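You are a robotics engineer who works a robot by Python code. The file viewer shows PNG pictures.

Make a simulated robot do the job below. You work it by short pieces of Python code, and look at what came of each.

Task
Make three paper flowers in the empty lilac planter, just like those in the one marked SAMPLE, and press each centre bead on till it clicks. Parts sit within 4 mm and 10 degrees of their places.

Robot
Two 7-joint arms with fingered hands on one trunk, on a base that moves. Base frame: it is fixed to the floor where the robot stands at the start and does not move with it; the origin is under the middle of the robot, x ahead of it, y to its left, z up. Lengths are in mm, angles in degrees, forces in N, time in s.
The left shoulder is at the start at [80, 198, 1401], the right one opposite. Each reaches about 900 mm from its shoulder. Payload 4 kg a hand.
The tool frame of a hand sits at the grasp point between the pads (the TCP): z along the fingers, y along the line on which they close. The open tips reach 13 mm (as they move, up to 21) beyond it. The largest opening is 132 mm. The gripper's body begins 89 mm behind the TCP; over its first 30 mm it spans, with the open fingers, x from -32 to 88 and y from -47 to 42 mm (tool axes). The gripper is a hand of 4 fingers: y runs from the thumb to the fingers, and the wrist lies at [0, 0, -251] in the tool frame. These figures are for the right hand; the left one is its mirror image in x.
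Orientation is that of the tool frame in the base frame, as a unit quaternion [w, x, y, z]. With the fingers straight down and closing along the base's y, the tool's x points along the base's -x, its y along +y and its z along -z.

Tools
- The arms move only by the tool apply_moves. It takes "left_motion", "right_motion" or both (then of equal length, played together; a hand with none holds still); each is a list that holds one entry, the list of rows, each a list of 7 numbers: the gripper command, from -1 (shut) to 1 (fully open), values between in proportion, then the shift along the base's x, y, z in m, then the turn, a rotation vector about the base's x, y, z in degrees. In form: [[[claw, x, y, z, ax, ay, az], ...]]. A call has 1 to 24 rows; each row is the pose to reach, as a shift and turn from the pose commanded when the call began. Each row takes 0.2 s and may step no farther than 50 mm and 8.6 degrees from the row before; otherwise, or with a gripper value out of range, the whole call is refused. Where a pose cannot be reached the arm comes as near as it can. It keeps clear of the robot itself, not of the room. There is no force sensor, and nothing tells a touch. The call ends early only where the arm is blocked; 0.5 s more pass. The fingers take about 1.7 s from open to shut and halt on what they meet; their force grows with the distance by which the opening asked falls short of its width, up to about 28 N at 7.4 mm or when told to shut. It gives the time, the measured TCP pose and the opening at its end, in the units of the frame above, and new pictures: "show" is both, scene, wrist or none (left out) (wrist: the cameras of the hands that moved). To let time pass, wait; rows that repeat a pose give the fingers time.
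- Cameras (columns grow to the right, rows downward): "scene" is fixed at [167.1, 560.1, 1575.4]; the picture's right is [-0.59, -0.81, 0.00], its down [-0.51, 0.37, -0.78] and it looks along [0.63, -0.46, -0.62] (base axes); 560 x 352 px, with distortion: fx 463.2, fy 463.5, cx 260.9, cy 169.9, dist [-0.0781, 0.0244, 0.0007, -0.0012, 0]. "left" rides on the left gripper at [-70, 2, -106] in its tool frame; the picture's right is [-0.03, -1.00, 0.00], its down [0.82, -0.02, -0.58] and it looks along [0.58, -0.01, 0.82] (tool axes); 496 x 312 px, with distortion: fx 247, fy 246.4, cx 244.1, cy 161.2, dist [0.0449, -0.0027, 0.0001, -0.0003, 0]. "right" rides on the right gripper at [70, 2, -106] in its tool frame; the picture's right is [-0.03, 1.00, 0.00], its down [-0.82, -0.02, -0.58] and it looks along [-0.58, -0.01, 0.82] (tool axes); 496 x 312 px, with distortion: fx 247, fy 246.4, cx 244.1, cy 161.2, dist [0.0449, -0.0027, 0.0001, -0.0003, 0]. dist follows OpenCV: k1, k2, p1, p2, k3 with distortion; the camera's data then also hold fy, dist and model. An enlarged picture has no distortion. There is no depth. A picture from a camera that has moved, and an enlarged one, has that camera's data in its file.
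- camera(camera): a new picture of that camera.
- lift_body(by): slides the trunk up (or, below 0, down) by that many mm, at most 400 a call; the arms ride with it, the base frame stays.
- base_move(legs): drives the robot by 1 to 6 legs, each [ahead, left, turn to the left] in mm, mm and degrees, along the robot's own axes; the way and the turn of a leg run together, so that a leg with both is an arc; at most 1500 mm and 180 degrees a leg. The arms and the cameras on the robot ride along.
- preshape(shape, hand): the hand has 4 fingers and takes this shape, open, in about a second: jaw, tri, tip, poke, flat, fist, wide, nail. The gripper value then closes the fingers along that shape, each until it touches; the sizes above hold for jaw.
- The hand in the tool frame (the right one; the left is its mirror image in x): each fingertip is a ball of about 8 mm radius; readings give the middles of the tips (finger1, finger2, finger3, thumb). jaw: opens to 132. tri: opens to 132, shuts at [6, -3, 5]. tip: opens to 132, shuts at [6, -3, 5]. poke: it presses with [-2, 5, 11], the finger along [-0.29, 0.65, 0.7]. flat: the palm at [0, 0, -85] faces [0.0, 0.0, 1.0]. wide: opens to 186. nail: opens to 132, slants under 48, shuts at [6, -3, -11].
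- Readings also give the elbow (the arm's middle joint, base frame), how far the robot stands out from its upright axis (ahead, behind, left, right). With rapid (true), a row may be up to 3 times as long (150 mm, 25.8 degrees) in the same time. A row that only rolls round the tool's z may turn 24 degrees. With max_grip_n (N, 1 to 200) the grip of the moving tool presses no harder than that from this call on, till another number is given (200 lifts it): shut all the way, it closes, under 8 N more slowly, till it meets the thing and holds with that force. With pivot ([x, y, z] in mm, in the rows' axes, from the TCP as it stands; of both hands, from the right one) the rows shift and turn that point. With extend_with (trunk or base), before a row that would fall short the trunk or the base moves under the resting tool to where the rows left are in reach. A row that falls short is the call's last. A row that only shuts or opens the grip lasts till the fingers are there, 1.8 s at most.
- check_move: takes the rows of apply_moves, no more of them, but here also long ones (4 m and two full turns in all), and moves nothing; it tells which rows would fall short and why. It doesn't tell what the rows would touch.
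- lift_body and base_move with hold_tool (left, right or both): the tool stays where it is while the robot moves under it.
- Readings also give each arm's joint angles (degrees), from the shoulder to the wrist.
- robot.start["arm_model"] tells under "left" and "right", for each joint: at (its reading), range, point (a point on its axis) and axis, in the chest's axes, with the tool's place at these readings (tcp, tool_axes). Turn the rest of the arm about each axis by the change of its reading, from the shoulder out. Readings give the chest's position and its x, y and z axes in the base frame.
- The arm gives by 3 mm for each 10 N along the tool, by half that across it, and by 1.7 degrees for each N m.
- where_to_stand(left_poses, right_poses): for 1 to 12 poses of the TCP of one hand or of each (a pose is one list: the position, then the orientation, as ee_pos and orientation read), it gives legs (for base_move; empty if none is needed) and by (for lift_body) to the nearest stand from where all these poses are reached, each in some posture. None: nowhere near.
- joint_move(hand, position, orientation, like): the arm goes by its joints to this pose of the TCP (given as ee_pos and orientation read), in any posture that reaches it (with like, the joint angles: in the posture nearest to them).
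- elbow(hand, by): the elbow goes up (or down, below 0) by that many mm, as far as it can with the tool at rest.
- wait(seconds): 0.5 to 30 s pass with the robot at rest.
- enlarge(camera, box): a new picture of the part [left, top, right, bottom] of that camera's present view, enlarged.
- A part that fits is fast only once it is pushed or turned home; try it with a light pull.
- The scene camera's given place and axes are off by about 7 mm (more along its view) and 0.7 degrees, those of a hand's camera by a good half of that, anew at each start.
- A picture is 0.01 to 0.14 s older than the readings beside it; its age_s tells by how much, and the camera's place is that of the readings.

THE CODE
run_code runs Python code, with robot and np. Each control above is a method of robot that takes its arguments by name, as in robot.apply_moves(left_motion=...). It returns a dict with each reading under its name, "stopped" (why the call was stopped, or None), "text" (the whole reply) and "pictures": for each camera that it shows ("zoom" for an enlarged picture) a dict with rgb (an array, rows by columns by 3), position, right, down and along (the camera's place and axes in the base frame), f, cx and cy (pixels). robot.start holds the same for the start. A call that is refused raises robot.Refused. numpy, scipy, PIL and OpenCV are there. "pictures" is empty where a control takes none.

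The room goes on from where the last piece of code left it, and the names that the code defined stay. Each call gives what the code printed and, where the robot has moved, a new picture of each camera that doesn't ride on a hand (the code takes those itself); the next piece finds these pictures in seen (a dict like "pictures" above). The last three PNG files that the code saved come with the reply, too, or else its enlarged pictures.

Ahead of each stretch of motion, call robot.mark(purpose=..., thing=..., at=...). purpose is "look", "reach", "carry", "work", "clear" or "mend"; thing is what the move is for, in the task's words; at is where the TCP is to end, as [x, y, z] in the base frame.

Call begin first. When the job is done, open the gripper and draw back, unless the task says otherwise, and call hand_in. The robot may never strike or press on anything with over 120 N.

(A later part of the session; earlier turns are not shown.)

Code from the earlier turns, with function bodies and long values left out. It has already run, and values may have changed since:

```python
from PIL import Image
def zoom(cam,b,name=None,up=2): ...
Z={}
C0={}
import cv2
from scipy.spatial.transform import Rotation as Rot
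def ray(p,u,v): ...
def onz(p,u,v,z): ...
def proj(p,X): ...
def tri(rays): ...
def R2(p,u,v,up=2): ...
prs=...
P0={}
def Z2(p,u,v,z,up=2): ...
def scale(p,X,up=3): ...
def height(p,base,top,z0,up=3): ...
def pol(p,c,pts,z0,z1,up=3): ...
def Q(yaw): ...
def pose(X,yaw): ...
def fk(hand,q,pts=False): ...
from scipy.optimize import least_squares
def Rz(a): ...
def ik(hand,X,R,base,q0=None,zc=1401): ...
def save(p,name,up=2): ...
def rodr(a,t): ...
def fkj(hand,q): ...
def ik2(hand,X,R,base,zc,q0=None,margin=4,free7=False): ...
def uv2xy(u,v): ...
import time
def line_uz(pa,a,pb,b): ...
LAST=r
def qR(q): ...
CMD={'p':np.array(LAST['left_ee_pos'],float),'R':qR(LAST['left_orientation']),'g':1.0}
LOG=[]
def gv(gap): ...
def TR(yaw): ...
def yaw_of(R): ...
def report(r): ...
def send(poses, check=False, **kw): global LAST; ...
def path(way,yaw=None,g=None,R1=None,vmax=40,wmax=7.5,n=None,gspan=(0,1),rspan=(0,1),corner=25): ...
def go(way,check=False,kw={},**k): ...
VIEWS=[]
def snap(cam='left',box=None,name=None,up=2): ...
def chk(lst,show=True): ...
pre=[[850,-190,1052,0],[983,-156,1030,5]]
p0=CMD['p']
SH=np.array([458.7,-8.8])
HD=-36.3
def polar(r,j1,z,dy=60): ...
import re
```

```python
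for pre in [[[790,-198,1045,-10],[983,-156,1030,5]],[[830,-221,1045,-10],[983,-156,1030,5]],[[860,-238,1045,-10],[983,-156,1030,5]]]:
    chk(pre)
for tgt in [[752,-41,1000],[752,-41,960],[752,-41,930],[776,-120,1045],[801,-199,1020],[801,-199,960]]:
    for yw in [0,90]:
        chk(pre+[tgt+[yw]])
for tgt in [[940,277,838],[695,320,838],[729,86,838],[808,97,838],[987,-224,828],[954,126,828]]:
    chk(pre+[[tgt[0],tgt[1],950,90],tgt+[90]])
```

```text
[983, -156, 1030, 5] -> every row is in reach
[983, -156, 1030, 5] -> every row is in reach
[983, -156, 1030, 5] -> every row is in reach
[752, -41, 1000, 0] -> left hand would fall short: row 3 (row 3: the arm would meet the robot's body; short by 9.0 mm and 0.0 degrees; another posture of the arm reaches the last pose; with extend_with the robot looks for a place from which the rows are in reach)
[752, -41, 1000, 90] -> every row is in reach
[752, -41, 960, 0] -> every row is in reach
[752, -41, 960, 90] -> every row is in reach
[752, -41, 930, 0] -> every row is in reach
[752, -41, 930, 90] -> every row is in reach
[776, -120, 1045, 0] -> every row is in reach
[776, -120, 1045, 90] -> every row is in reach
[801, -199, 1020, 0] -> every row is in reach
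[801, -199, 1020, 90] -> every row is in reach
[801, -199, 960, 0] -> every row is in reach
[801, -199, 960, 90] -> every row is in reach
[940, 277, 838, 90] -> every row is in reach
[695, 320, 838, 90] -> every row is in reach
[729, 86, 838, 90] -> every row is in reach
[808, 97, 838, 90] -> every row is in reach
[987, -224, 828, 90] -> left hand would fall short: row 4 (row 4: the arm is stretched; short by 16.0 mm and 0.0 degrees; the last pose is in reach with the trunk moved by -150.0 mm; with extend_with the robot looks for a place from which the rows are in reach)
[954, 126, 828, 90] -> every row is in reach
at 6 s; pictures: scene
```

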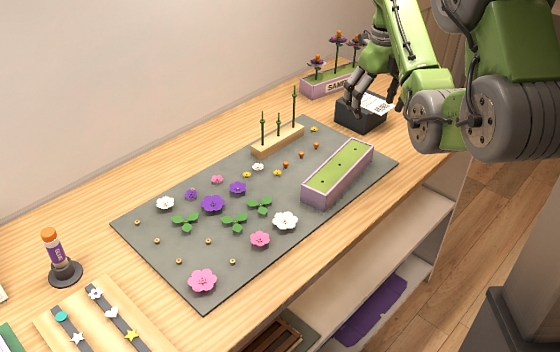

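```python
def go(way,kw={},dry=False,**k):
    ps=path(way,**k)
    idx=list(range(len(ps))) if len(ps)<=24 else sorted(set(np.linspace(0,len(ps)-1,24).round().astype(int)))
    t=send([ps[i] for i in idx],check=True)['text'].split('\n')[0]
    if dry: print(len(ps),t); return
    if 'every row' not in t: raise RuntimeError(t)
    while ps:
        r=send(ps[:24],**kw); ps=ps[24:]
        if r['stopped'] or 'out of reach' in r['text']: raise RuntimeError(r['text'])
    return r
def tcp_for(W,yaw,wt=(-18,0,5)): return np.array(W,float)-TR(yaw)@np.array(wt,float)
robot.mark(purpose='reach',thing='tall stem',at=[1004,-174,970])
go([[785,-196,1045],[850,-195,1040]],yaw=40,g=gv(45))
p=snap('left',name='l1.png'); print(p['id'],p['position'])
```

```text
t 8.4 cmd [ 850. -195. 1040.] yaw 40.0 err [ 0.7  0.6 -0.8] rot [ 0.22  0.08 -0.12] gap 44.0 stopped None
   tips [[-17.7, 29.4, 4.9], [18.2, 29.9, 4.6], [17.8, -29.9, 5.1], [-18.1, -30.9, 4.7]] q [10.7, -6.7, 67.4, 56.0, 110.0, 159.2, -94.4] chest [277.4, -120.8, 1404.5]
3 [ 902.4 -149.6 1145.5]
at 8 s; pictures: scene, l1.png
```

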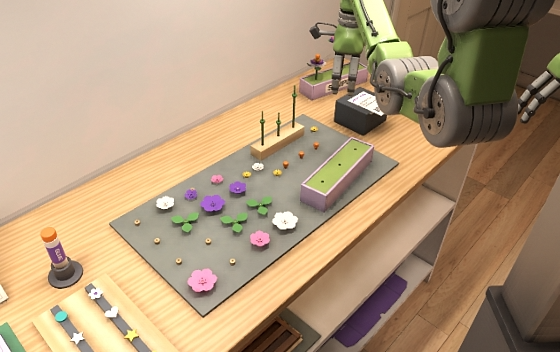

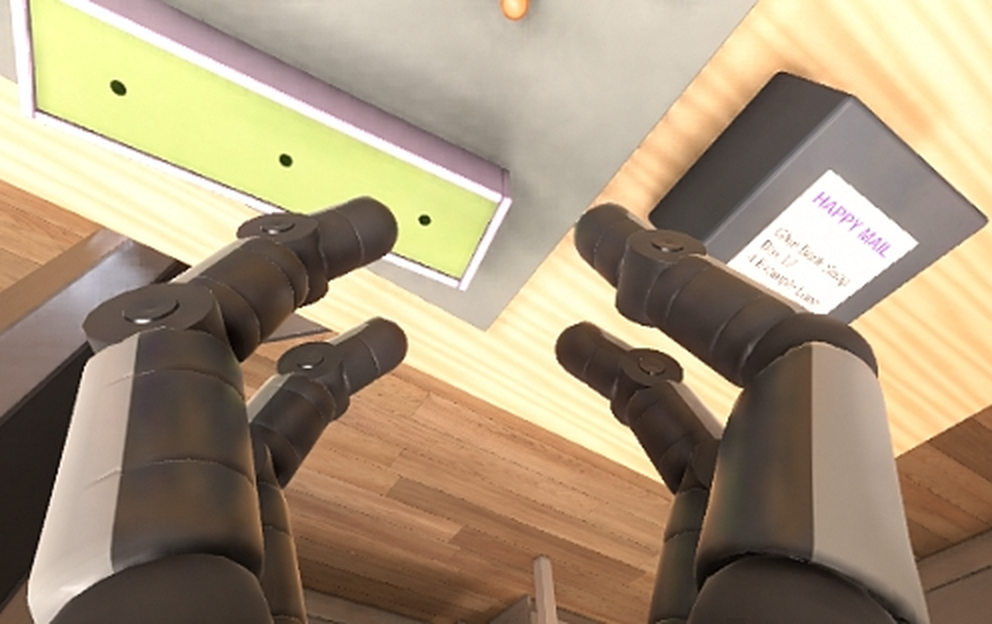

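```python
FULL={}
def full(cam):
    key=(cam,len(LOG) if cam!='scene' else 0)
    if key not in FULL: FULL[key]=snap(cam)
    return FULL[key]
CORR={'scene':(np.zeros(3),np.zeros(3)),'left':(np.zeros(3),np.zeros(3)),'right':(np.zeros(3),np.zeros(3))}  # in camera axes: shift, rotvec
STN={}  # per-station corrections (base axes shift, rotvec)
def campose(p,corr=None,stn=None):
    R=np.array([p['right'],p['down'],p['along']],float).T
    U,_,Vt=np.linalg.svd(R); R=U@Vt
    t,w=(corr or CORR)[p['cam']]
    o=np.array(p['position'],float)+R@t; R=R@Rot.from_rotvec(w).as_matrix()
    s=(STN if stn is None else stn).get((p['cam'],p['log']))
    if s is not None and p['cam']!='scene': o=o+s[0]; R=Rot.from_rotvec(s[1]).as_matrix()@R
    return o,R
def cp(p):
    o,R=campose(p); q=dict(p); q['position']=o; q['right'],q['down'],q['along']=R.T; return q
def zat(cam,X,name=None,mag=6,up=2):
    f=full(cam); u,v=proj(cp(f),X); H,W=f['rgb'].shape[:2]; w,h=W/mag/2,H/mag/2
    u=np.clip(u,w,W-w); v=np.clip(v,h,H-h)
    return snap(cam,[u-w,v-h,u+w,v+h],name,up)
from scipy import ndimage as ndi
def dark_blob(p,uv,rad=40,chan=1,frac=0.5):
    im=p['rgb'][:,:,chan].astype(float); H,W=im.shape
    yy,xx=np.mgrid[:H,:W]; roi=(xx-uv[0])**2+(yy-uv[1])**2<rad**2
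    sm=ndi.gaussian_filter(im,2); k=np.argmin(np.where(roi,sm,1e9)); cy,cx=divmod(k,W)
    lo=sm[cy,cx]; hi=np.percentile(im[roi],70)
    lab,n=ndi.label(im<lo+frac*(hi-lo)); m=ndi.binary_fill_holes(lab==lab[cy,cx])
    ring=ndi.binary_dilation(m,iterations=2); w=np.clip((hi-im)/(hi-lo)*1.4-0.2,0,1)*ring; w[ndi.binary_erosion(m,iterations=2)]=1
    return np.array([(w*xx).sum(),(w*yy).sum()])/w.sum(),w.sum()
OBS=[]
def normxy(p,u,v):
    o,d=ray(p,u,v); R=np.array([p['right'],p['down'],p['along']],float); c=np.linalg.solve(R.T,d); return c[:2]/c[2]
def addobs(p,name,uv,sig=0.5):
    OBS.append({'p':p,'name':name,'xy':normxy(p,*uv),'sig':sig/p['f']})
LM={k:P0[k].copy() for k in P0}
def mosaic(items,name,size=160,up=2,cols=4):
    tiles=[]
    for p,uvs in items:
        uvs=np.atleast_2d(uvs); c=uvs.mean(0); im=p['rgb']
        M=np.array([[up,0,size*up/2-up*c[0]],[0,up,size*up/2-up*c[1]]],float)
        t=cv2.warpAffine(im,M,(size*up,size*up),flags=cv2.INTER_CUBIC)
        for uv in uvs:
            q=M@np.r_[uv,1]; cv2.drawMarker(t,(int(round(q[0])),int(round(q[1]))),(255,0,0),cv2.MARKER_CROSS,9,1)
        tiles.append(t)
    cols=min(cols,len(tiles))
    while len(tiles)%cols: tiles.append(np.zeros_like(tiles[0]))
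    Image.fromarray(np.vstack([np.hstack(tiles[i:i+cols]) for i in range(0,len(tiles),cols)])).save(name)
items=[]
for h in ['holeL','holeM','holeR']:
    for cam in ['left','scene']:
        p=zat(cam,LM[h]); uv,a=dark_blob(p,proj(cp(p),LM[h]),60); addobs(p,h,uv); items.append((p,uv)); print(h,cam,uv-proj(cp(p),LM[h]),a,p['f'])
# earlier views
for p,hs in [(VIEWS[0],['holeL','holeM']),(VIEWS[1],['holeL','holeM'])]:
    for h in hs:
        big=p['f']>300
        uv,a=dark_blob(p,proj(cp(p),LM[h]),30 if big else 10); addobs(p,h,uv,0.5 if big else 0.3); items.append((p,uv)); print(h,uv-proj(cp(p),LM[h]),a)
mosaic(items,'m.png')
go([tcp_for([1001,-156,1012],100)],yaw=100,g=gv(24))
snap('left',name='l1.png');
```

```text
holeL left [ 2.29 54.75] 1441.2147306043053 1492.1
holeL scene [ -0.89 -14.92] 164.53491072874638 2771.1
holeM left [-19.92  53.98] 1152.3890666932955 1485.1
holeM scene [  0.2 -14.1] 139.38926576820307 2763.2
holeR left [-43.11  53.88] 921.5774747414683 1481.6
holeR scene [  0.97 -13.81] 119.89060020667354 2724.6
holeL [17.1   9.63] 259.4167777775417
holeM [21.28 22.41] 393.29312019814034
holeL [4.27 5.73] 35.349667505110624
holeM [ 3.74 10.04] 45.978399456691676
t 11.7 cmd [1004.13 -173.73 1017.  ] yaw 100.0 err [ 0.37 -0.47  0.7 ] rot [-0.25  0.06 -0.02] gap 23.4 stopped None
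   tips [[-18.0, 19.9, 5.0], [17.8, 20.0, 4.9], [18.3, -19.8, 4.2], [-18.5, -20.0, 6.0]] q [19.4, 37.0, 24.4, 43.9, 131.1, 133.0, -22.2] chest [279.2, -120.8, 1408.2]
at 12 s; pictures: scene, m.png, l1.png
```

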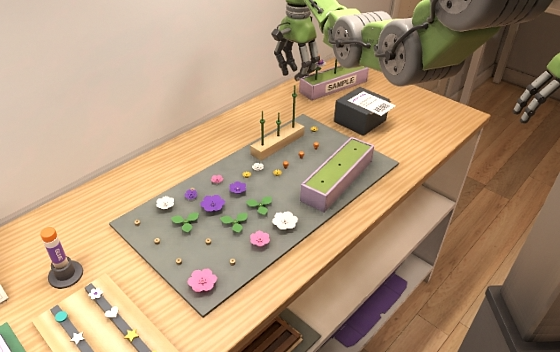

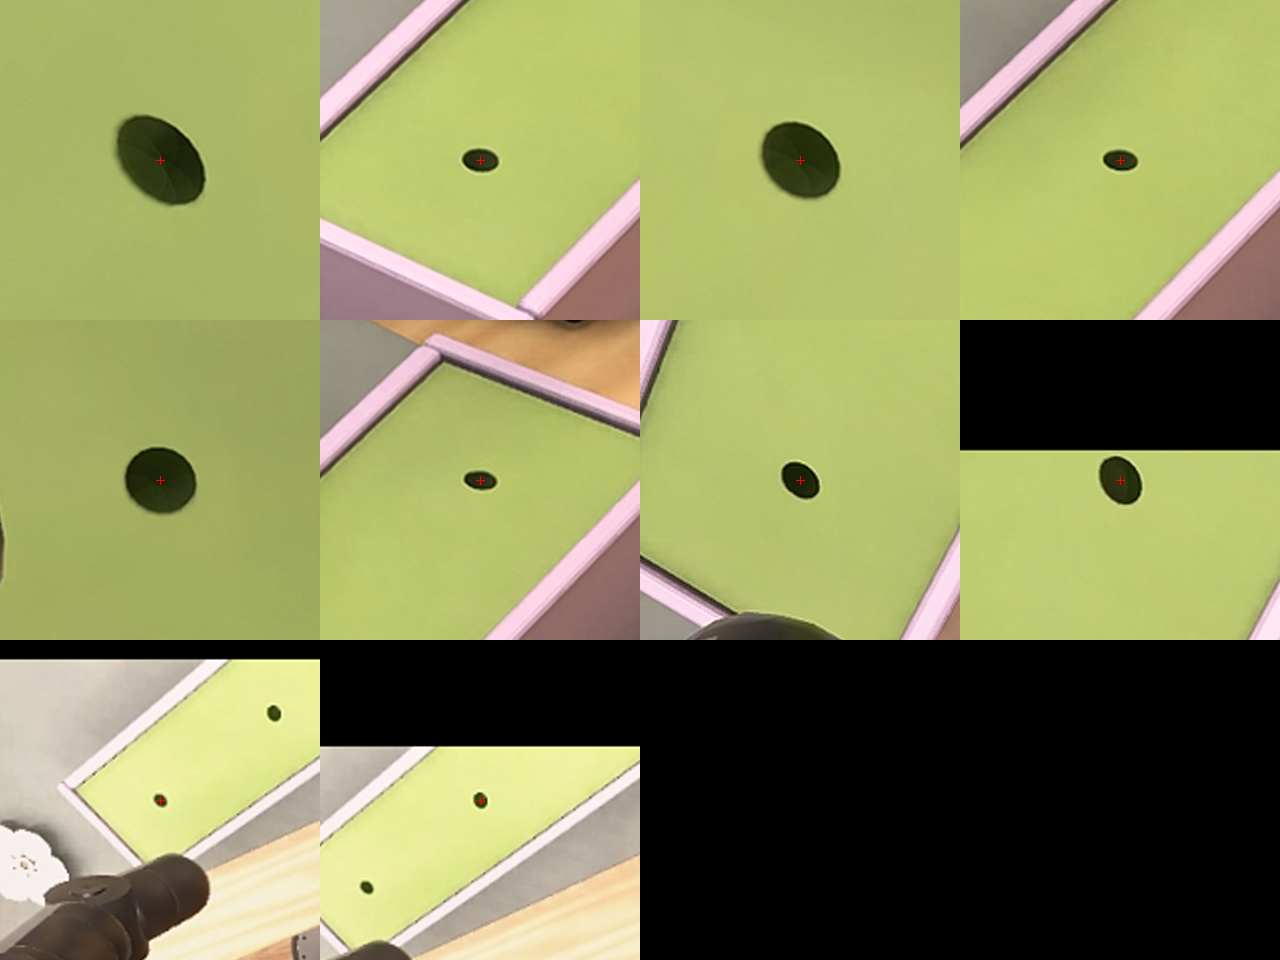

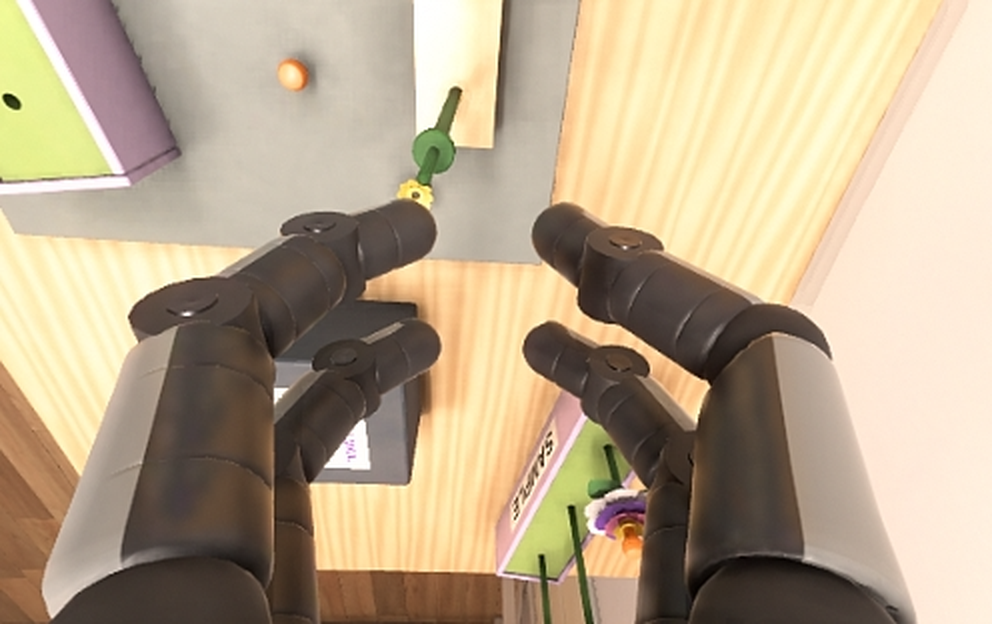

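```python
A1=snap('left',[170,30,270,125],'z0.png')
A2=snap('scene',[255,35,348,125],'z1.png')
A3=snap('left',[0,0,170,107],'z2.png')
print(A1['f'],A2['f'],A3['f'])
```

```text
821.0 1774.1 726.6
at 12 s; pictures: z0.png, z1.png, z2.png
```

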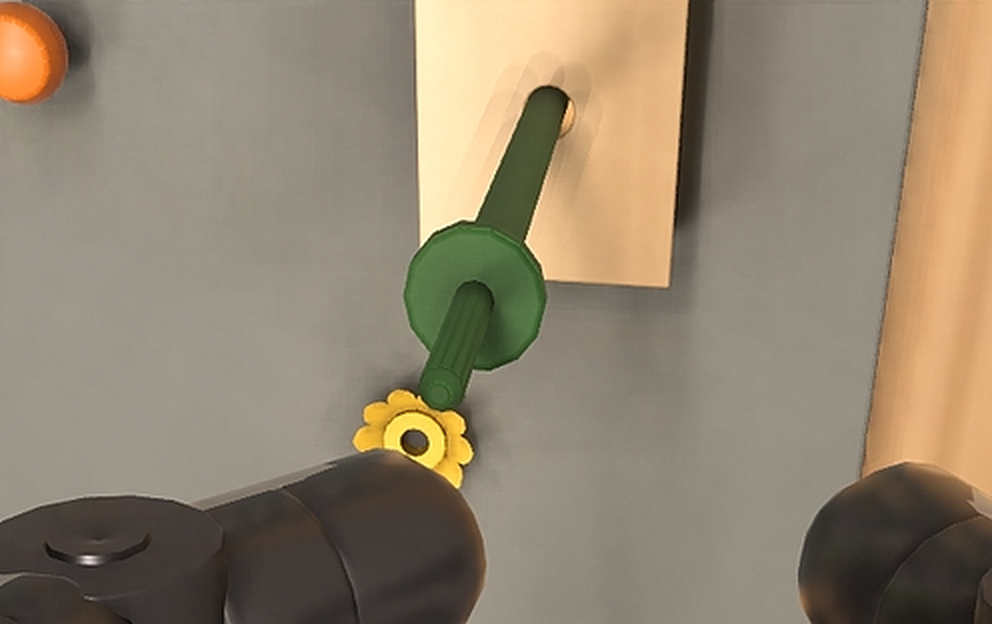

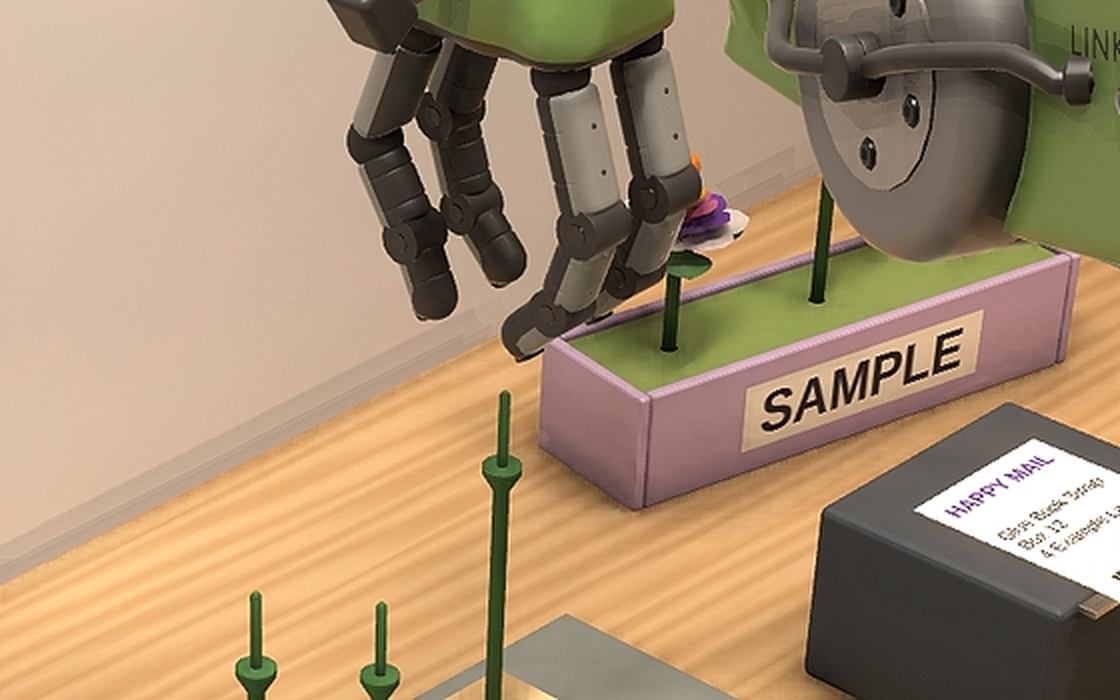

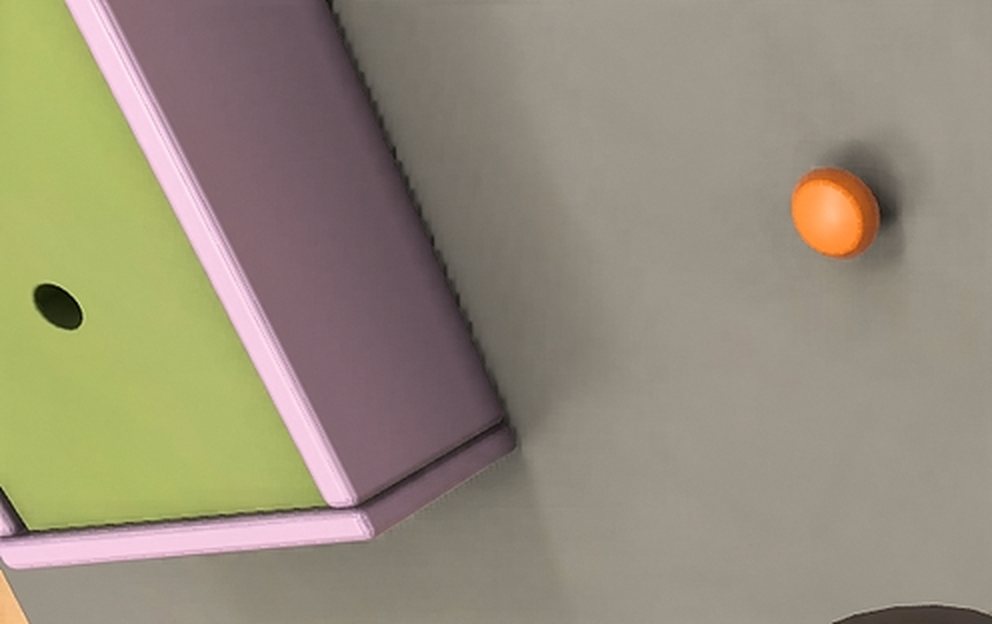

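```python
def D2(u,v,up=2): return np.array([(u+.5)/up-.5,(v+.5)/up-.5])
def sample(im,uv):
    uv=np.asarray(uv); return np.stack([ndi.map_coordinates(im[:,:,c].astype(float),[uv[...,1],uv[...,0]],order=1,mode='nearest') for c in range(3)],-1)
def fit_ball(p,uv0,rpx,a0,a1,win=8,dbg=None):
    """silhouette of a dark ball in an undistorted picture; angles in picture (deg, 0=right, 90=down)"""
    c=np.array(uv0,float); r=rpx
    for it in range(3):
        pts=[]
        for a in np.radians(np.linspace(a0,a1,40)):
            d=np.array([np.cos(a),np.sin(a)]); s=np.arange(r-win,r+win,0.25)
            prof=sample(p['rgb'],c+s[:,None]*d); g=np.gradient(ndi.gaussian_filter1d(prof.mean(1),2)); k=np.argmax(g)
            if g[k]>0.8: pts.append(c+s[k]*d)
        pts=np.array(pts); xy=np.c_[(pts-[p['cx'],p['cy']])/p['f'],np.ones(len(pts))]; xy/=np.linalg.norm(xy,axis=1)[:,None]
        def f(x):
            d=np.array([x[0],x[1],1]); d/=np.linalg.norm(d); return (np.arccos(xy@d)-x[2])*p['f']
        s=least_squares(f,[(c[0]-p['cx'])/p['f'],(c[1]-p['cy'])/p['f'],r/p['f']],loss='soft_l1',f_scale=0.5)
        c=s.x[:2]*p['f']+[p['cx'],p['cy']]; r=np.median(np.linalg.norm(pts-c,axis=1))
    return c,s.x[2],pts,np.median(np.abs(s.fun))
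T1=snap('left',[170,90,320,200]); f=full('left')
def reproj(pa,uv,pb):
    o,d=ray(pa,*uv); return proj(pb,o+d*200)
items=[];TIPOBS=[]
for nm,uv,r,a in [('n+',(403,233),33,(-110,70)),('n-',(565,236),33,(120,290)),('f+',(413,346),27.5,(-110,60)),('f-',(551,349),27.5,(120,250))]:
    c,ang,pts,e=fit_ball(T1,reproj(f,D2(*uv),T1),r/2*T1['f']/247,*a); items.append((T1,np.vstack([pts[::3],c]))); print(nm,c,8/np.sin(ang),e)
    TIPOBS.append((nm,T1,c,ang))
T2=zat('scene',[1000,-160,1005])
for nm,uv,a in [('n+',(521,341),(100,230)),('n-',(435,298),(-10,170)),('f-',(503,265),(-20,160))]:
    c,ang,pts,e=fit_ball(T2,reproj(A2,D2(*uv),T2),8*T2['f']/1240,*a,win=5); items.append((T2,np.vstack([pts[::3],c]))); print(nm,c,8/np.sin(ang),e)
    TIPOBS.append((nm,T2,c,ang))
mosaic(items,'m.png',size=130,up=3)
```

```text
n+ [127.14  71.68] 128.86482743252347 0.3076433998604047
n- [350.98  77.96] 128.37658359610862 0.30097217994143904
f+ [139.33 234.96] 148.3200506894416 0.39684126760293825
f- [331.43 239.41] 149.7700814716841 0.15567587799225713
n+ [283.7  166.99] 1030.4143779284884 0.39215380765740815
n- [209.96 138.17] 1217.837026187315 0.26160985880985066
f- [263.39 111.16] 1251.9266749589453 0.5321969986929997
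at 12 s; pictures: m.png
```

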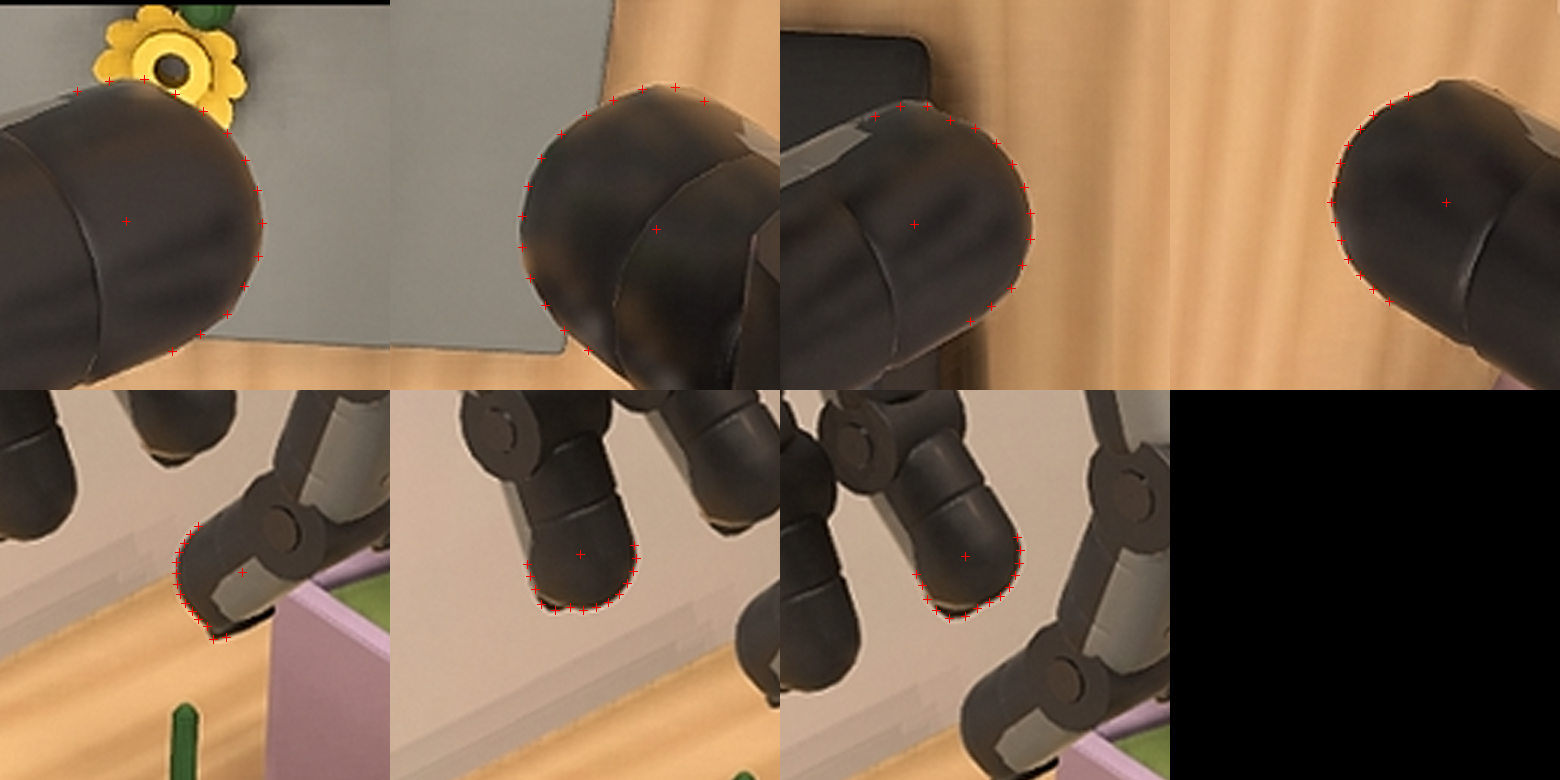

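```python
np.set_printoptions(precision=3,suppress=True,linewidth=170)
for p,r in [(C0['left'],robot.start),(VIEWS[1],LOG[0]['r']),(VIEWS[3],LOG[1]['r']),(A1,LOG[2]['r'])]:
    R=qR(r['left_orientation']); print(R.T@(p['position']-r['left_ee_pos']),R.T@p['right'],R.T@p['down'],R.T@p['along'])
    X,RR=fk('left',r['left_joint angles']); Cx=np.array(r['chest axes']).T
    print('    fk-reading',Cx@X+r['chest position']-r['left_ee_pos'])
print(LOG[2]['r']['left_ee_pos'],LOG[2]['r']['left_orientation'])
```

```text
[ -69.386    0.5   -107.239] [-0.027 -1.     0.   ] [ 0.817 -0.022 -0.577] [ 0.576 -0.015  0.817]
    fk-reading [-1.863 -0.97   0.662]
[ -70.37     1.859 -106.703] [-0.027 -1.    -0.   ] [ 0.816 -0.022 -0.578] [ 0.578 -0.016  0.816]
    fk-reading [-0.001  1.662  0.975]
[ -68.544    1.632 -106.201] [-0.025 -1.     0.   ] [ 0.816 -0.021 -0.577] [ 0.577 -0.015  0.816]
    fk-reading [-2.393  0.048  0.979]
[ -68.999    2.39  -105.58 ] [-0.026 -1.     0.002] [ 0.817 -0.022 -0.577] [ 0.576 -0.013  0.817]
    fk-reading [0.16  0.255 1.144]
[1004.5, -174.2, 1017.7] [0.002, 0.766, -0.643, 0.001]
at 12 s; pictures: none, as the robot has not moved
```

```python
CAMT=np.array([-69.6,1.7,-106.3])
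_r=np.array([-0.0263,-0.9997,0.0003]);_d=np.array([0.8163,-0.0217,-0.5772]);_a=np.array([0.5769,-0.0149,0.8166])
U,_,Vt=np.linalg.svd(np.array([_r,_d,_a]).T); CAMR=U@Vt
def camR(p):
    R=np.array([p['right'],p['down'],p['along']],float).T; U,_,Vt=np.linalg.svd(R); return U@Vt
def campose(p,corr=None,stn=None):
    R=camR(p); o=np.array(p['position'],float)
    if p['cam']=='left' and p['log']>=0:
        o=(o+np.array(LOG[p['log']]['r']['left_ee_pos'])+R@CAMR.T@CAMT)/2
    s=(STN if stn is None else stn).get((p['cam'],p['log']))
    if s is not None and p['cam']!='scene': o=o+s[0]; R=Rot.from_rotvec(s[1]).as_matrix()@R
    t,w=(corr or CORR)[p['cam']]
    return o+R@t,R@Rot.from_rotvec(w).as_matrix()
def toolpose(p,stn=None):
    z={'left':(np.zeros(3),np.zeros(3))}
    o,R=campose(p,z,stn); Rt=R@CAMR.T; return o-Rt@CAMT,Rt
TOBS=[]  # tool-fixed points: (picture, hand picture of the station, point in tool frame, xy, sig)
TP={'n+':[-18,20,5],'n-':[-18,-20,5],'f+':[18,20,5],'f-':[18,-20,5]}
for nm,p,c,ang in TIPOBS:
    if p is T2 and nm=='n+': continue
    TOBS.append((p,T1,np.array(TP[nm],float),normxy(p,*c),(0.3/130 if p is T1 else 0.5/1200)))
def add2(p,name,u,v,up=2,sig=0.6): addobs(p,name,D2(u,v,up),sig)
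for k in ['b','s4','s3','a','c','d']: Z[k].update(cam='scene',log=-1)
for k in ['r1','r2']: Z[k].update(cam='right',log=-1)
add2(A1,'st3tip',440,391); add2(A2,'st3tip',505,391)
add2(A1,'st3col',476,297); add2(A2,'st3col',502,464)
add2(A1,'y3',414,442); add2(Z['b'],'y3',1167,614,3); add2(Z['r1'],'y3',202,526,sig=1)
add2(A1,'blkBR',668,287); 
add2(A3,'b3',835,212); add2(Z['b'],'b3',1191,797,3); add2(Z['r1'],'b3',345,454,sig=1)
uv,a=dark_blob(A3,D2(58,306),25); addobs(A3,'holeR',uv)
for h,(u,v) in {'holeL':(779,290),'holeM':(501,339),'holeR':(238,384)}.items():
    uv,a=dark_blob(Z['r1'],D2(u,v),15); addobs(Z['r1'],h,uv)
for k in ['y1','y2','ws','pm','leaf','wl','ps']:
    for a,u,v in prs[k]: add2(Z[a],k,u,v,sig=0.8)
OBS[:]=[o for o in OBS if o['name']!='blkBR']
LM['st3tip']=np.array([985,-156,984.]); LM['st3col']=np.array([985,-156,954.])
def BA(verbose=True,fixcal=False):
    names=sorted({o['name'] for o in OBS}); st=sorted({(o['p']['cam'],o['p']['log']) for o in OBS if o['p']['cam']=='left'}|{('left',t[1]['log']) for t in TOBS})
    cams=['scene','left','right']
    x0=np.r_[np.concatenate([np.r_[CORR[c][0],CORR[c][1]*1000] for c in cams]),np.concatenate([np.r_[STN[s][0],STN[s][1]*1000] if s in STN else np.zeros(6) for s in st]),np.concatenate([LM[n] for n in names])]
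    def unpack(x):
        c={cams[i]:(x[6*i:6*i+3],x[6*i+3:6*i+6]/1000) for i in range(3)}; k=18
        s={st[i]:(x[k+6*i:k+6*i+3],x[k+6*i+3:k+6*i+6]/1000) for i in range(len(st))}; k+=6*len(st)
        return c,s,{names[i]:x[k+3*i:k+3*i+3] for i in range(len(names))}
    def f(x):
        c,s,L=unpack(x); res=[]; cache={}
        def pose(p):
            k=(p['cam'],p['log'] if p['cam']!='scene' else 0)
            if k not in cache: cache[k]=campose(p,c,s)
            return cache[k]
        for ob in OBS:
            o,R=pose(ob['p']); d=R.T@(L[ob['name']]-o); res.append((d[:2]/d[2]-ob['xy'])/ob['sig'])
        for p,ph,pt,xy,sig in TOBS:
            o,R=pose(p); t,Rt=toolpose(ph,s); d=R.T@(t+Rt@pt-o); res.append((d[:2]/d[2]-xy)/sig)
        res+= [c['scene'][0]/[6,6,10],c['scene'][1]/np.radians(0.6),c['left'][0]/3.5,c['left'][1]/np.radians(0.35),c['right'][0]/3.5,c['right'][1]/np.radians(0.35)]
        for k in st: res+=[s[k][0]/0.4,s[k][1]/np.radians(0.04)]
        for n in names: res.append((L[n]-LM[n])/200)
        return np.concatenate(res)
    sol=least_squares(f,x0,loss='soft_l1',f_scale=2.0,max_nfev=30); c,s,L=unpack(sol.x)
    CORR.update(c); STN.update(s); LM.update(L)
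    cov=np.linalg.inv(sol.jac.T@sol.jac); sd=np.sqrt(np.diag(cov))
    if verbose:
        for i,k in enumerate(cams): print(k,c[k][0],np.degrees(c[k][1]),'sd',sd[6*i:6*i+3],np.degrees(sd[6*i+3:6*i+6]/1000))
        for k in st[-6:]: print(k,s[k][0],np.degrees(s[k][1]))
        k0=18+6*len(st)
        for i,n in enumerate(names): print(n,L[n],sd[k0+3*i:k0+3*i+3])
        r=sol.fun[:2*len(OBS)+2*len(TOBS)].reshape(-1,2); print('rms',np.sqrt((r**2).mean()))
        for i in np.where(np.abs(r).max(1)>2.5)[0]: print('  big',(OBS[i]['name'],OBS[i]['p']['cam'],OBS[i]['p']['log']) if i<len(OBS) else ('tip',i-len(OBS)),r[i])
t0=time.time(); BA(); print(time.time()-t0)
```

```text
scene [0.221 3.514 0.164] [-0.037  0.409  0.624] sd [3.312 3.935 4.349] [0.186 0.162 0.127]
left [ 1.034 -0.37  -3.352] [-0.273  0.158  0.173] sd [0.444 0.394 0.689] [0.15  0.169 0.114]
right [-3.141  0.348  1.216] [-0.456 -0.09   0.091] sd [2.007 2.389 1.769] [0.18  0.196 0.14 ]
('left', -1) [0.1   0.334 0.166] [ 0.019 -0.006  0.001]
('left', 0) [ 0.107 -0.274 -0.113] [-0.015 -0.006 -0.001]
('left', 1) [-0.347 -0.373  0.354] [-0.017  0.023  0.001]
('left', 2) [ 0.111  0.353 -0.393] [ 0.018 -0.01  -0.002]
b3 [ 901.734 -169.552  838.849] [0.424 0.507 1.199]
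holeL [745.322 -45.533 875.335] [0.446 0.434 1.173]
holeM [ 767.587 -122.789  875.529] [0.403 0.349 1.125]
holeR [ 789.868 -199.945  875.79 ] [0.443 0.484 1.163]
leaf [804.321  91.694 836.805] [1.132 0.905 1.562]
pm [881.708 102.417 837.276] [1.419 0.94  1.609]
ps [948.322 120.179 828.918] [1.885 1.068 1.787]
st3col [ 983.86  -154.432  962.285] [0.417 0.482 0.808]
st3tip [ 983.278 -153.717  990.934] [0.418 0.496 0.765]
wl [725.948  81.615 837.542] [1.084 0.943 1.598]
ws [925.967   9.397 829.363] [1.405 0.779 1.578]
y1 [918.623  50.116 829.311] [1.452 0.839 1.606]
y2 [877.715 -16.527 829.523] [1.174 0.697 1.51 ]
y3 [ 970.128 -224.6    830.55 ] [0.588 0.78  1.339]
rms 0.32949873108316996
5.141602993011475
at 12 s; pictures: none, as the robot has not moved
```

```python
def est(verbose=True):
    t,R=toolpose(full('left')); 
    if verbose: print('est-cmd',t-CMD['p'],np.degrees(Rot.from_matrix(R@CMD['R'].T).as_rotvec()))
    return t,R
t,R=est()
W=np.array([983.65,-154.15,973.5]); T=tcp_for(W,100)
go([T+[0,0,28],T],g=gv(10),gspan=(0.4,1),vmax=18,corner=8)
t,R=est()
B1=zat('left',W,'z0.png',mag=4); B2=zat('scene',W,'z1.png')
```

```text
est-cmd [ 0.116 -0.426 -0.095] [-0.208  0.141 -0.044]
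t 12.9 cmd [ 986.776 -171.877  978.5  ] yaw 100.0 err [-0.276  0.177  0.5  ] rot [-0.249  0.06  -0.022] gap 10.2 stopped None
   tips [[-17.6, 8.4, 3.4], [17.7, 7.5, 2.8], [18.1, -7.8, 2.1], [-17.4, -10.0, 3.8]] q [19.1, 31.7, 23.3, 48.1, 133.6, 129.3, -19.4] chest [279.4, -120.8, 1408.2]
est-cmd [-0.123 -0.029  0.394] [-0.18   0.112 -0.123]
at 13 s; pictures: scene, z0.png, z1.png
```

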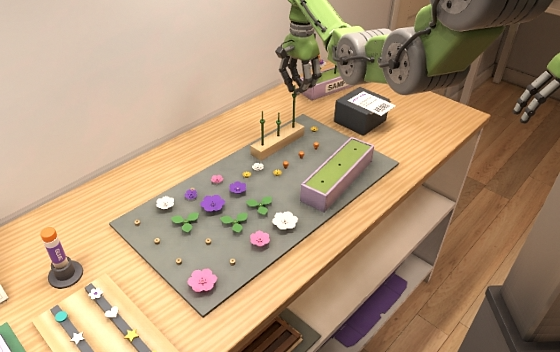

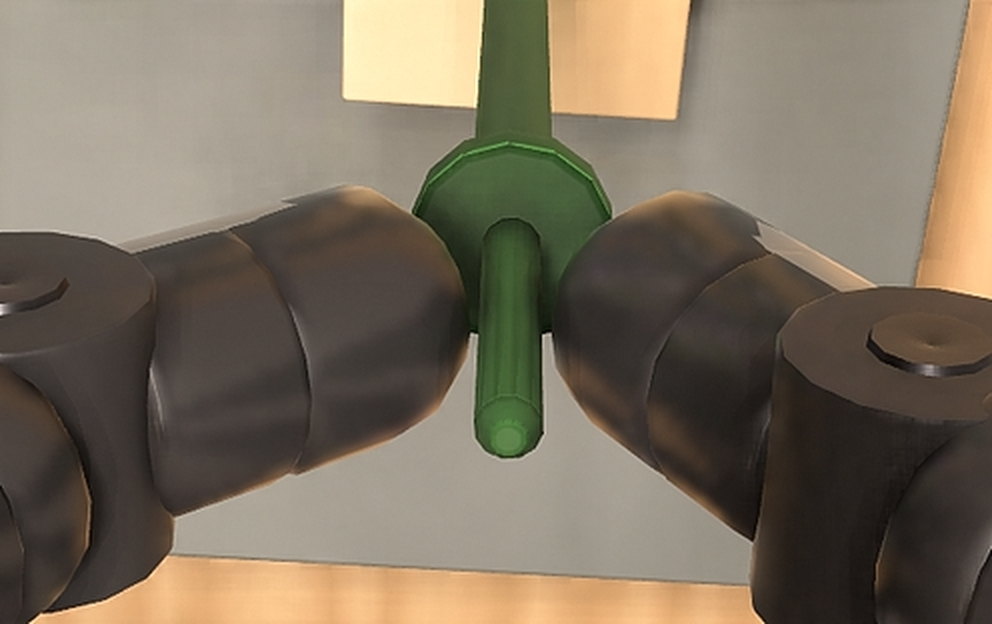

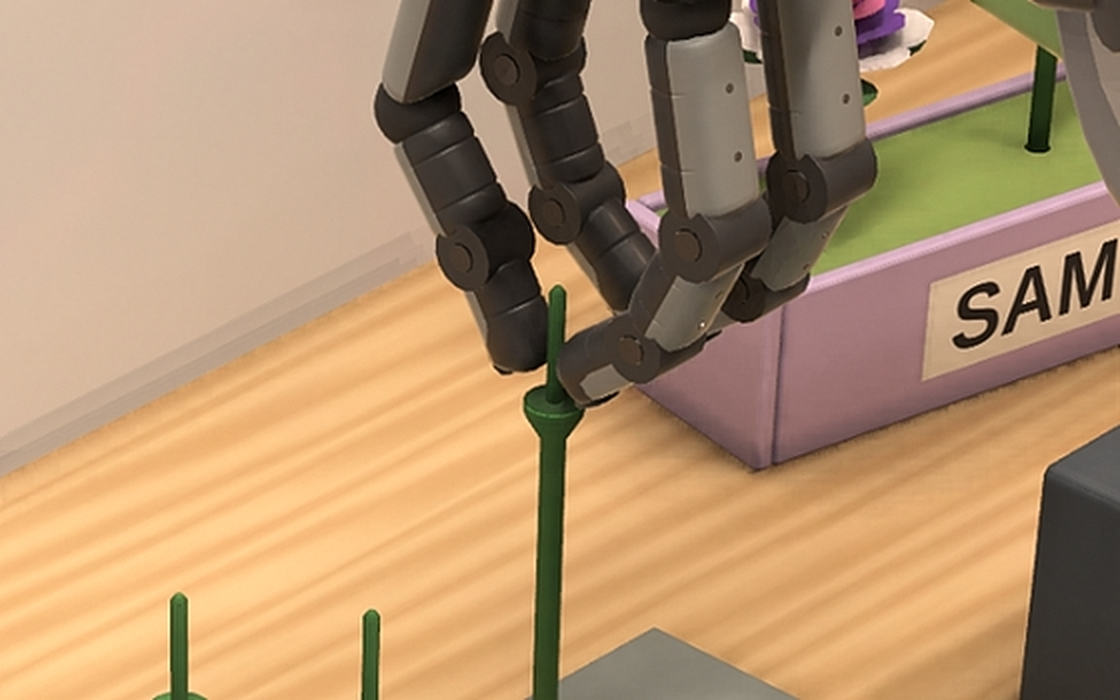

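```python
def grip(g,n=None,rows=1):
    kw={} if n is None else {'max_grip_n':n}
    return send([(CMD['p'],CMD['R'],g)]*rows,**kw)
grip(-1.0,15)
B3=zat('left',W,'z0.png',mag=4); B4=zat('scene',W,'z1.png')
```

```text
t 13.9 cmd [ 986.776 -171.877  978.5  ] yaw 100.0 err [-0.476  0.177  0.5  ] rot [-0.249  0.06  -0.022] gap 0.0 stopped None
   tips [[-17.5, 8.1, 6.2], [17.3, 6.8, 5.2], [17.1, -7.2, 5.8], [-17.9, -7.3, 6.2]] q [19.1, 31.7, 23.2, 48.1, 133.6, 129.2, -19.4] chest [278.9, -120.7, 1408.2]
at 14 s; pictures: scene, z0.png, z1.png
```

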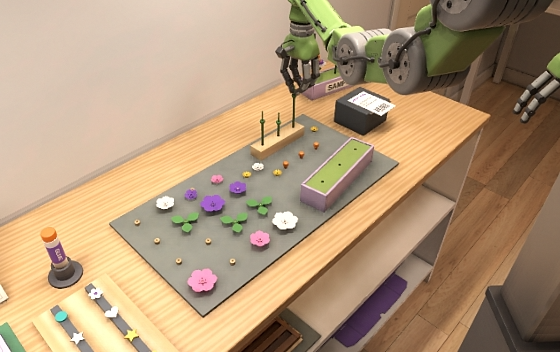

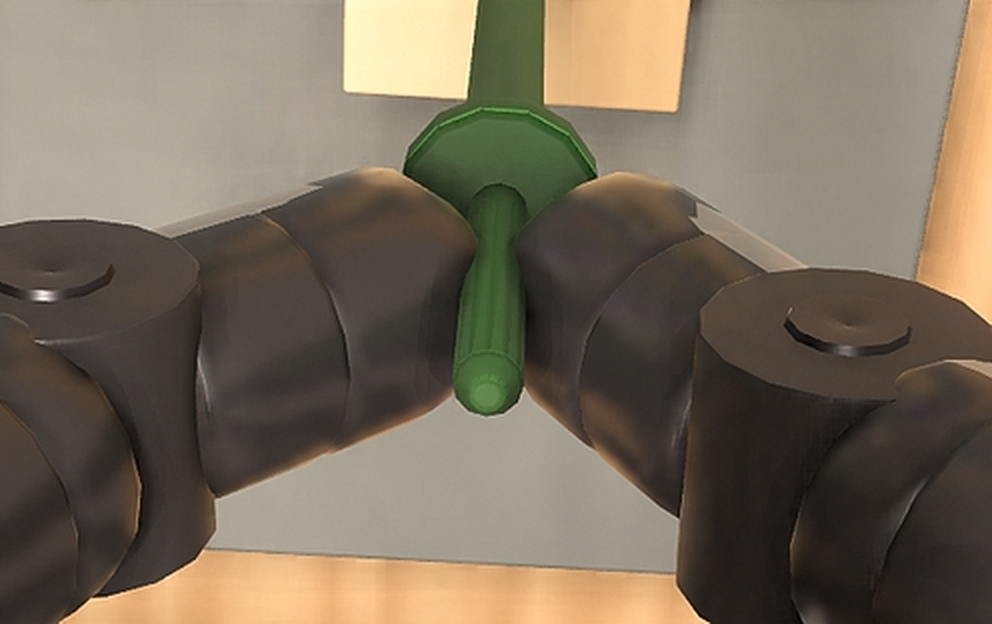

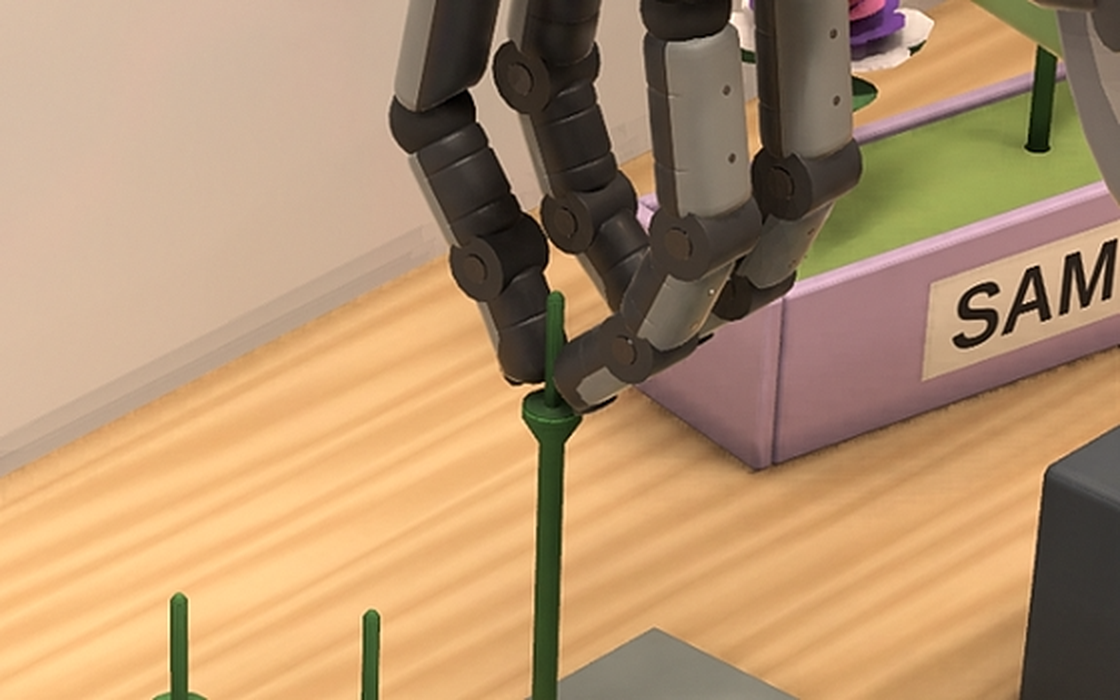

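```python
robot.mark(purpose='carry',thing='tall stem',at=[770,-140,1000])
go([CMD['p']+[0,0.5,14]],vmax=8)
B5=zat('left',W+[0,0,14],'z0.png',mag=4); B6=zat('scene',W+[0,0,-40],'z1.png',mag=4)
```

```text
t 14.8 cmd [ 986.776 -171.377  992.5  ] yaw 100.0 err [ 1.024 -3.823 -0.3  ] rot [-0.337  0.133 -0.022] gap 0.0 stopped None
   tips [[-18.2, 3.5, 4.2], [18.6, 5.1, 4.0], [18.4, -5.8, 5.0], [-17.1, -2.8, 3.9]] q [19.1, 31.3, 25.3, 48.1, 132.0, 132.2, -21.3] chest [279.4, -122.4, 1408.0]
at 15 s; pictures: scene, z0.png, z1.png
```

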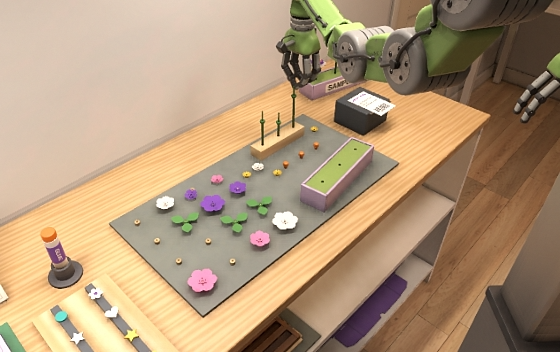

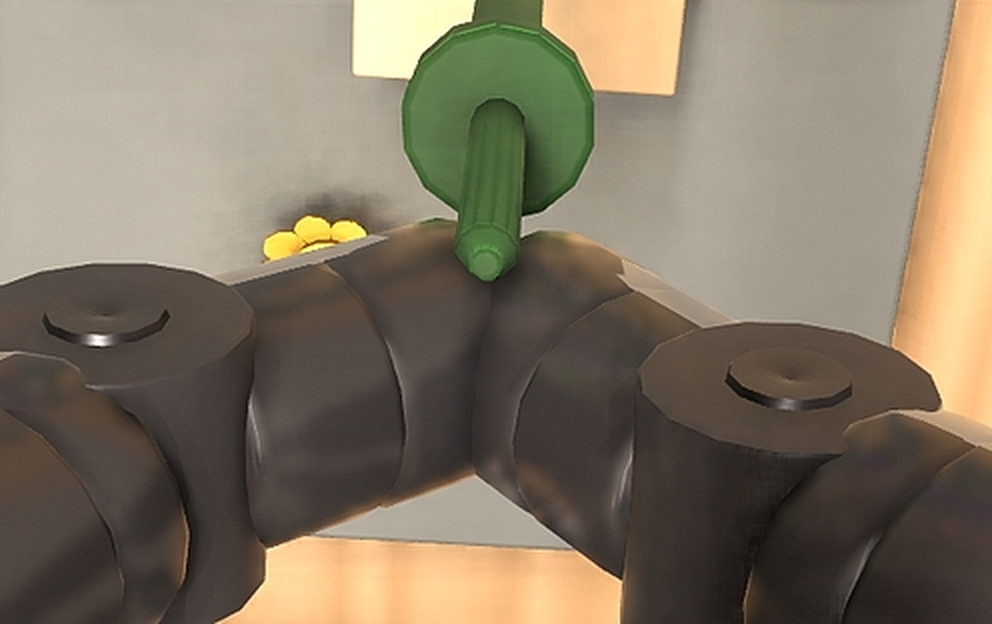

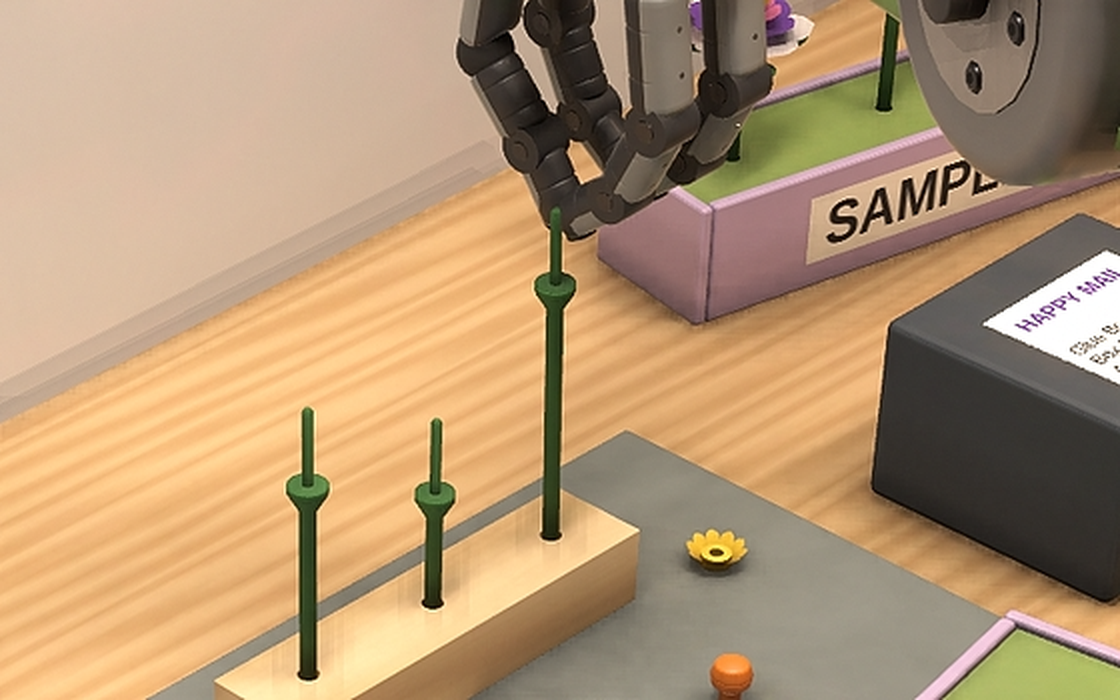

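```python
print(LAST['text'])
def T3(lst,up=2):
    X,e=tri([ray(cp(p),*D2(u,v,up)) for p,u,v in lst]); return X,np.array(e)
t,R=est()
for nm,a,b in [('tip',(486,262),(556,209)),('col',(498,120),(555,285))]:
    X,e=T3([(B5,*a),(B6,*b)]); print(nm,X,e,'tool',R.T@(X-t))
for nm,Ba,Bb,a,b in [('tip1',B1,B2,(508,438),(557,286)),('col1',B1,B2,(512,235),(554,401)),('tip3',B3,B4,(487,394),(555,293)),('col3',B3,B4,(500,200),(551,406))]:
    X,e=T3([(Ba,*a),(Bb,*b)]); t_,R_=toolpose(Ba); print(nm,X,e,'tool',R_.T@(X-t_))
for l in LOG[-4:]:
    r=l['r']; X,RR=fk('left',r['left_joint angles']); print(X,r['chest position'],r['chest axes'][0],r['robot x, y, heading'],r['right_ee_pos'])
```

```text
time_s: 14.8
left_ee_pos: [987.8, -175.2, 992.2]
left_orientation: [0.003, 0.766, -0.643, 0.001]
left_finger_gap: 0.0
left_shape: tip
left_fingertips: [[-18.2, 3.5, 4.2], [18.6, 5.1, 4.0], [18.4, -5.8, 5.0], [-17.1, -2.8, 3.9]]
left_joint angles: [19.1, 31.3, 25.3, 48.1, 132.0, 132.2, -21.3]
left_elbow: [694.5, -79.7, 1203.4]
right_ee_pos: [466.9, -459.5, 1050.0]
right_orientation: [-0.001, 0.312, 0.95, 0.001]
right_finger_gap: 132.2
right_shape: jaw
right_fingertips: [[17.8, 73.7, 4.9], [-18.4, 73.6, 5.0], [-18.1, -73.9, 5.1], [17.7, -73.9, 4.9]]
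right_joint angles: [-7.7, -55.2, 89.5, 83.2, 107.7, 161.8, 25.4]
right_elbow: [214.7, -322.0, 1192.3]
left joints allow a turn about the tool's z of: [160.0, -200.0]
trunk travel left (down, up): [-814.0, 26.0]
robot x, y, heading: [274.1, -117.9, -36.4]
stands out: [663.0, 275.0, 449.0, 275.0]
chest position: [279.4, -122.4, 1408.0]
chest axes: [[0.8062, -0.5916, -0.0028], [0.5916, 0.8062, 0.0001], [0.0022, -0.0017, 1.0]]
est-cmd [ 0.567 -3.332 -0.134] [-0.295  0.085 -0.098]
tip [ 982.421 -150.237  989.798] [0.138 0.138] tool [-24.965   0.634   2.45 ]
col [ 983.283 -151.96   960.222] [0.048 0.048] tool [-23.262   0.012  32.033]
tip1 [ 984.097 -153.471  990.793] [0.176 0.176] tool [-18.567  -0.614 -11.952]
col1 [ 984.377 -154.197  961.362] [0.335 0.335] tool [-17.885  -0.838  17.481]
tip3 [ 982.5   -151.615  990.354] [0.148 0.148] tool [-20.664   0.576 -11.664]
col3 [ 983.156 -152.376  961.272] [0.275 0.275] tool [-19.883  -0.019  17.418]
[ 617.219  386.494 -387.828] [279.2, -120.8, 1408.2] [0.8063, -0.5915, -0.0021] [274.1, -117.9, -36.4] [467.0, -457.3, 1051.3]
[ 601.343  377.58  -426.349] [279.4, -120.8, 1408.2] [0.8063, -0.5915, -0.0022] [274.2, -117.9, -36.4] [465.9, -458.0, 1052.4]
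[ 601.031  377.764 -427.159] [278.9, -120.7, 1408.2] [0.8063, -0.5915, -0.002] [274.1, -117.9, -36.4] [465.6, -457.9, 1052.4]
[ 601.106  376.127 -414.   ] [279.4, -122.4, 1408.0] [0.8062, -0.5916, -0.0028] [274.1, -117.9, -36.4] [466.9, -459.5, 1050.0]
at 15 s; pictures: none, as the robot has not moved
```

```python
r=robot.camera(camera='left'); print(r['text'])
robot.mark(purpose='mend',thing='tall stem',at=[987,-172,992])
grip(gv(24))
B7=zat('left',W+[0,0,14],'z0.png',mag=3); B8=zat('scene',W+[0,0,20],'z1.png',mag=6)
t,R=est()
```

```text
taken
t 16.0 cmd [ 986.776 -171.377  992.5  ] yaw 100.0 err [ 1.224 -0.523  0.2  ] rot [-0.102  0.235 -0.096] gap 24.5 stopped None
   tips [[-17.8, 19.9, 4.5], [17.9, 19.5, 4.7], [18.1, -19.9, 5.1], [-17.5, -20.2, 4.5]] q [19.2, 31.5, 25.3, 47.9, 131.7, 132.2, -21.4] chest [279.6, -121.5, 1408.2]
est-cmd [ 0.956 -0.421 -0.24 ] [-0.116  0.073 -0.136]
at 16 s; pictures: scene, z0.png, z1.png
```

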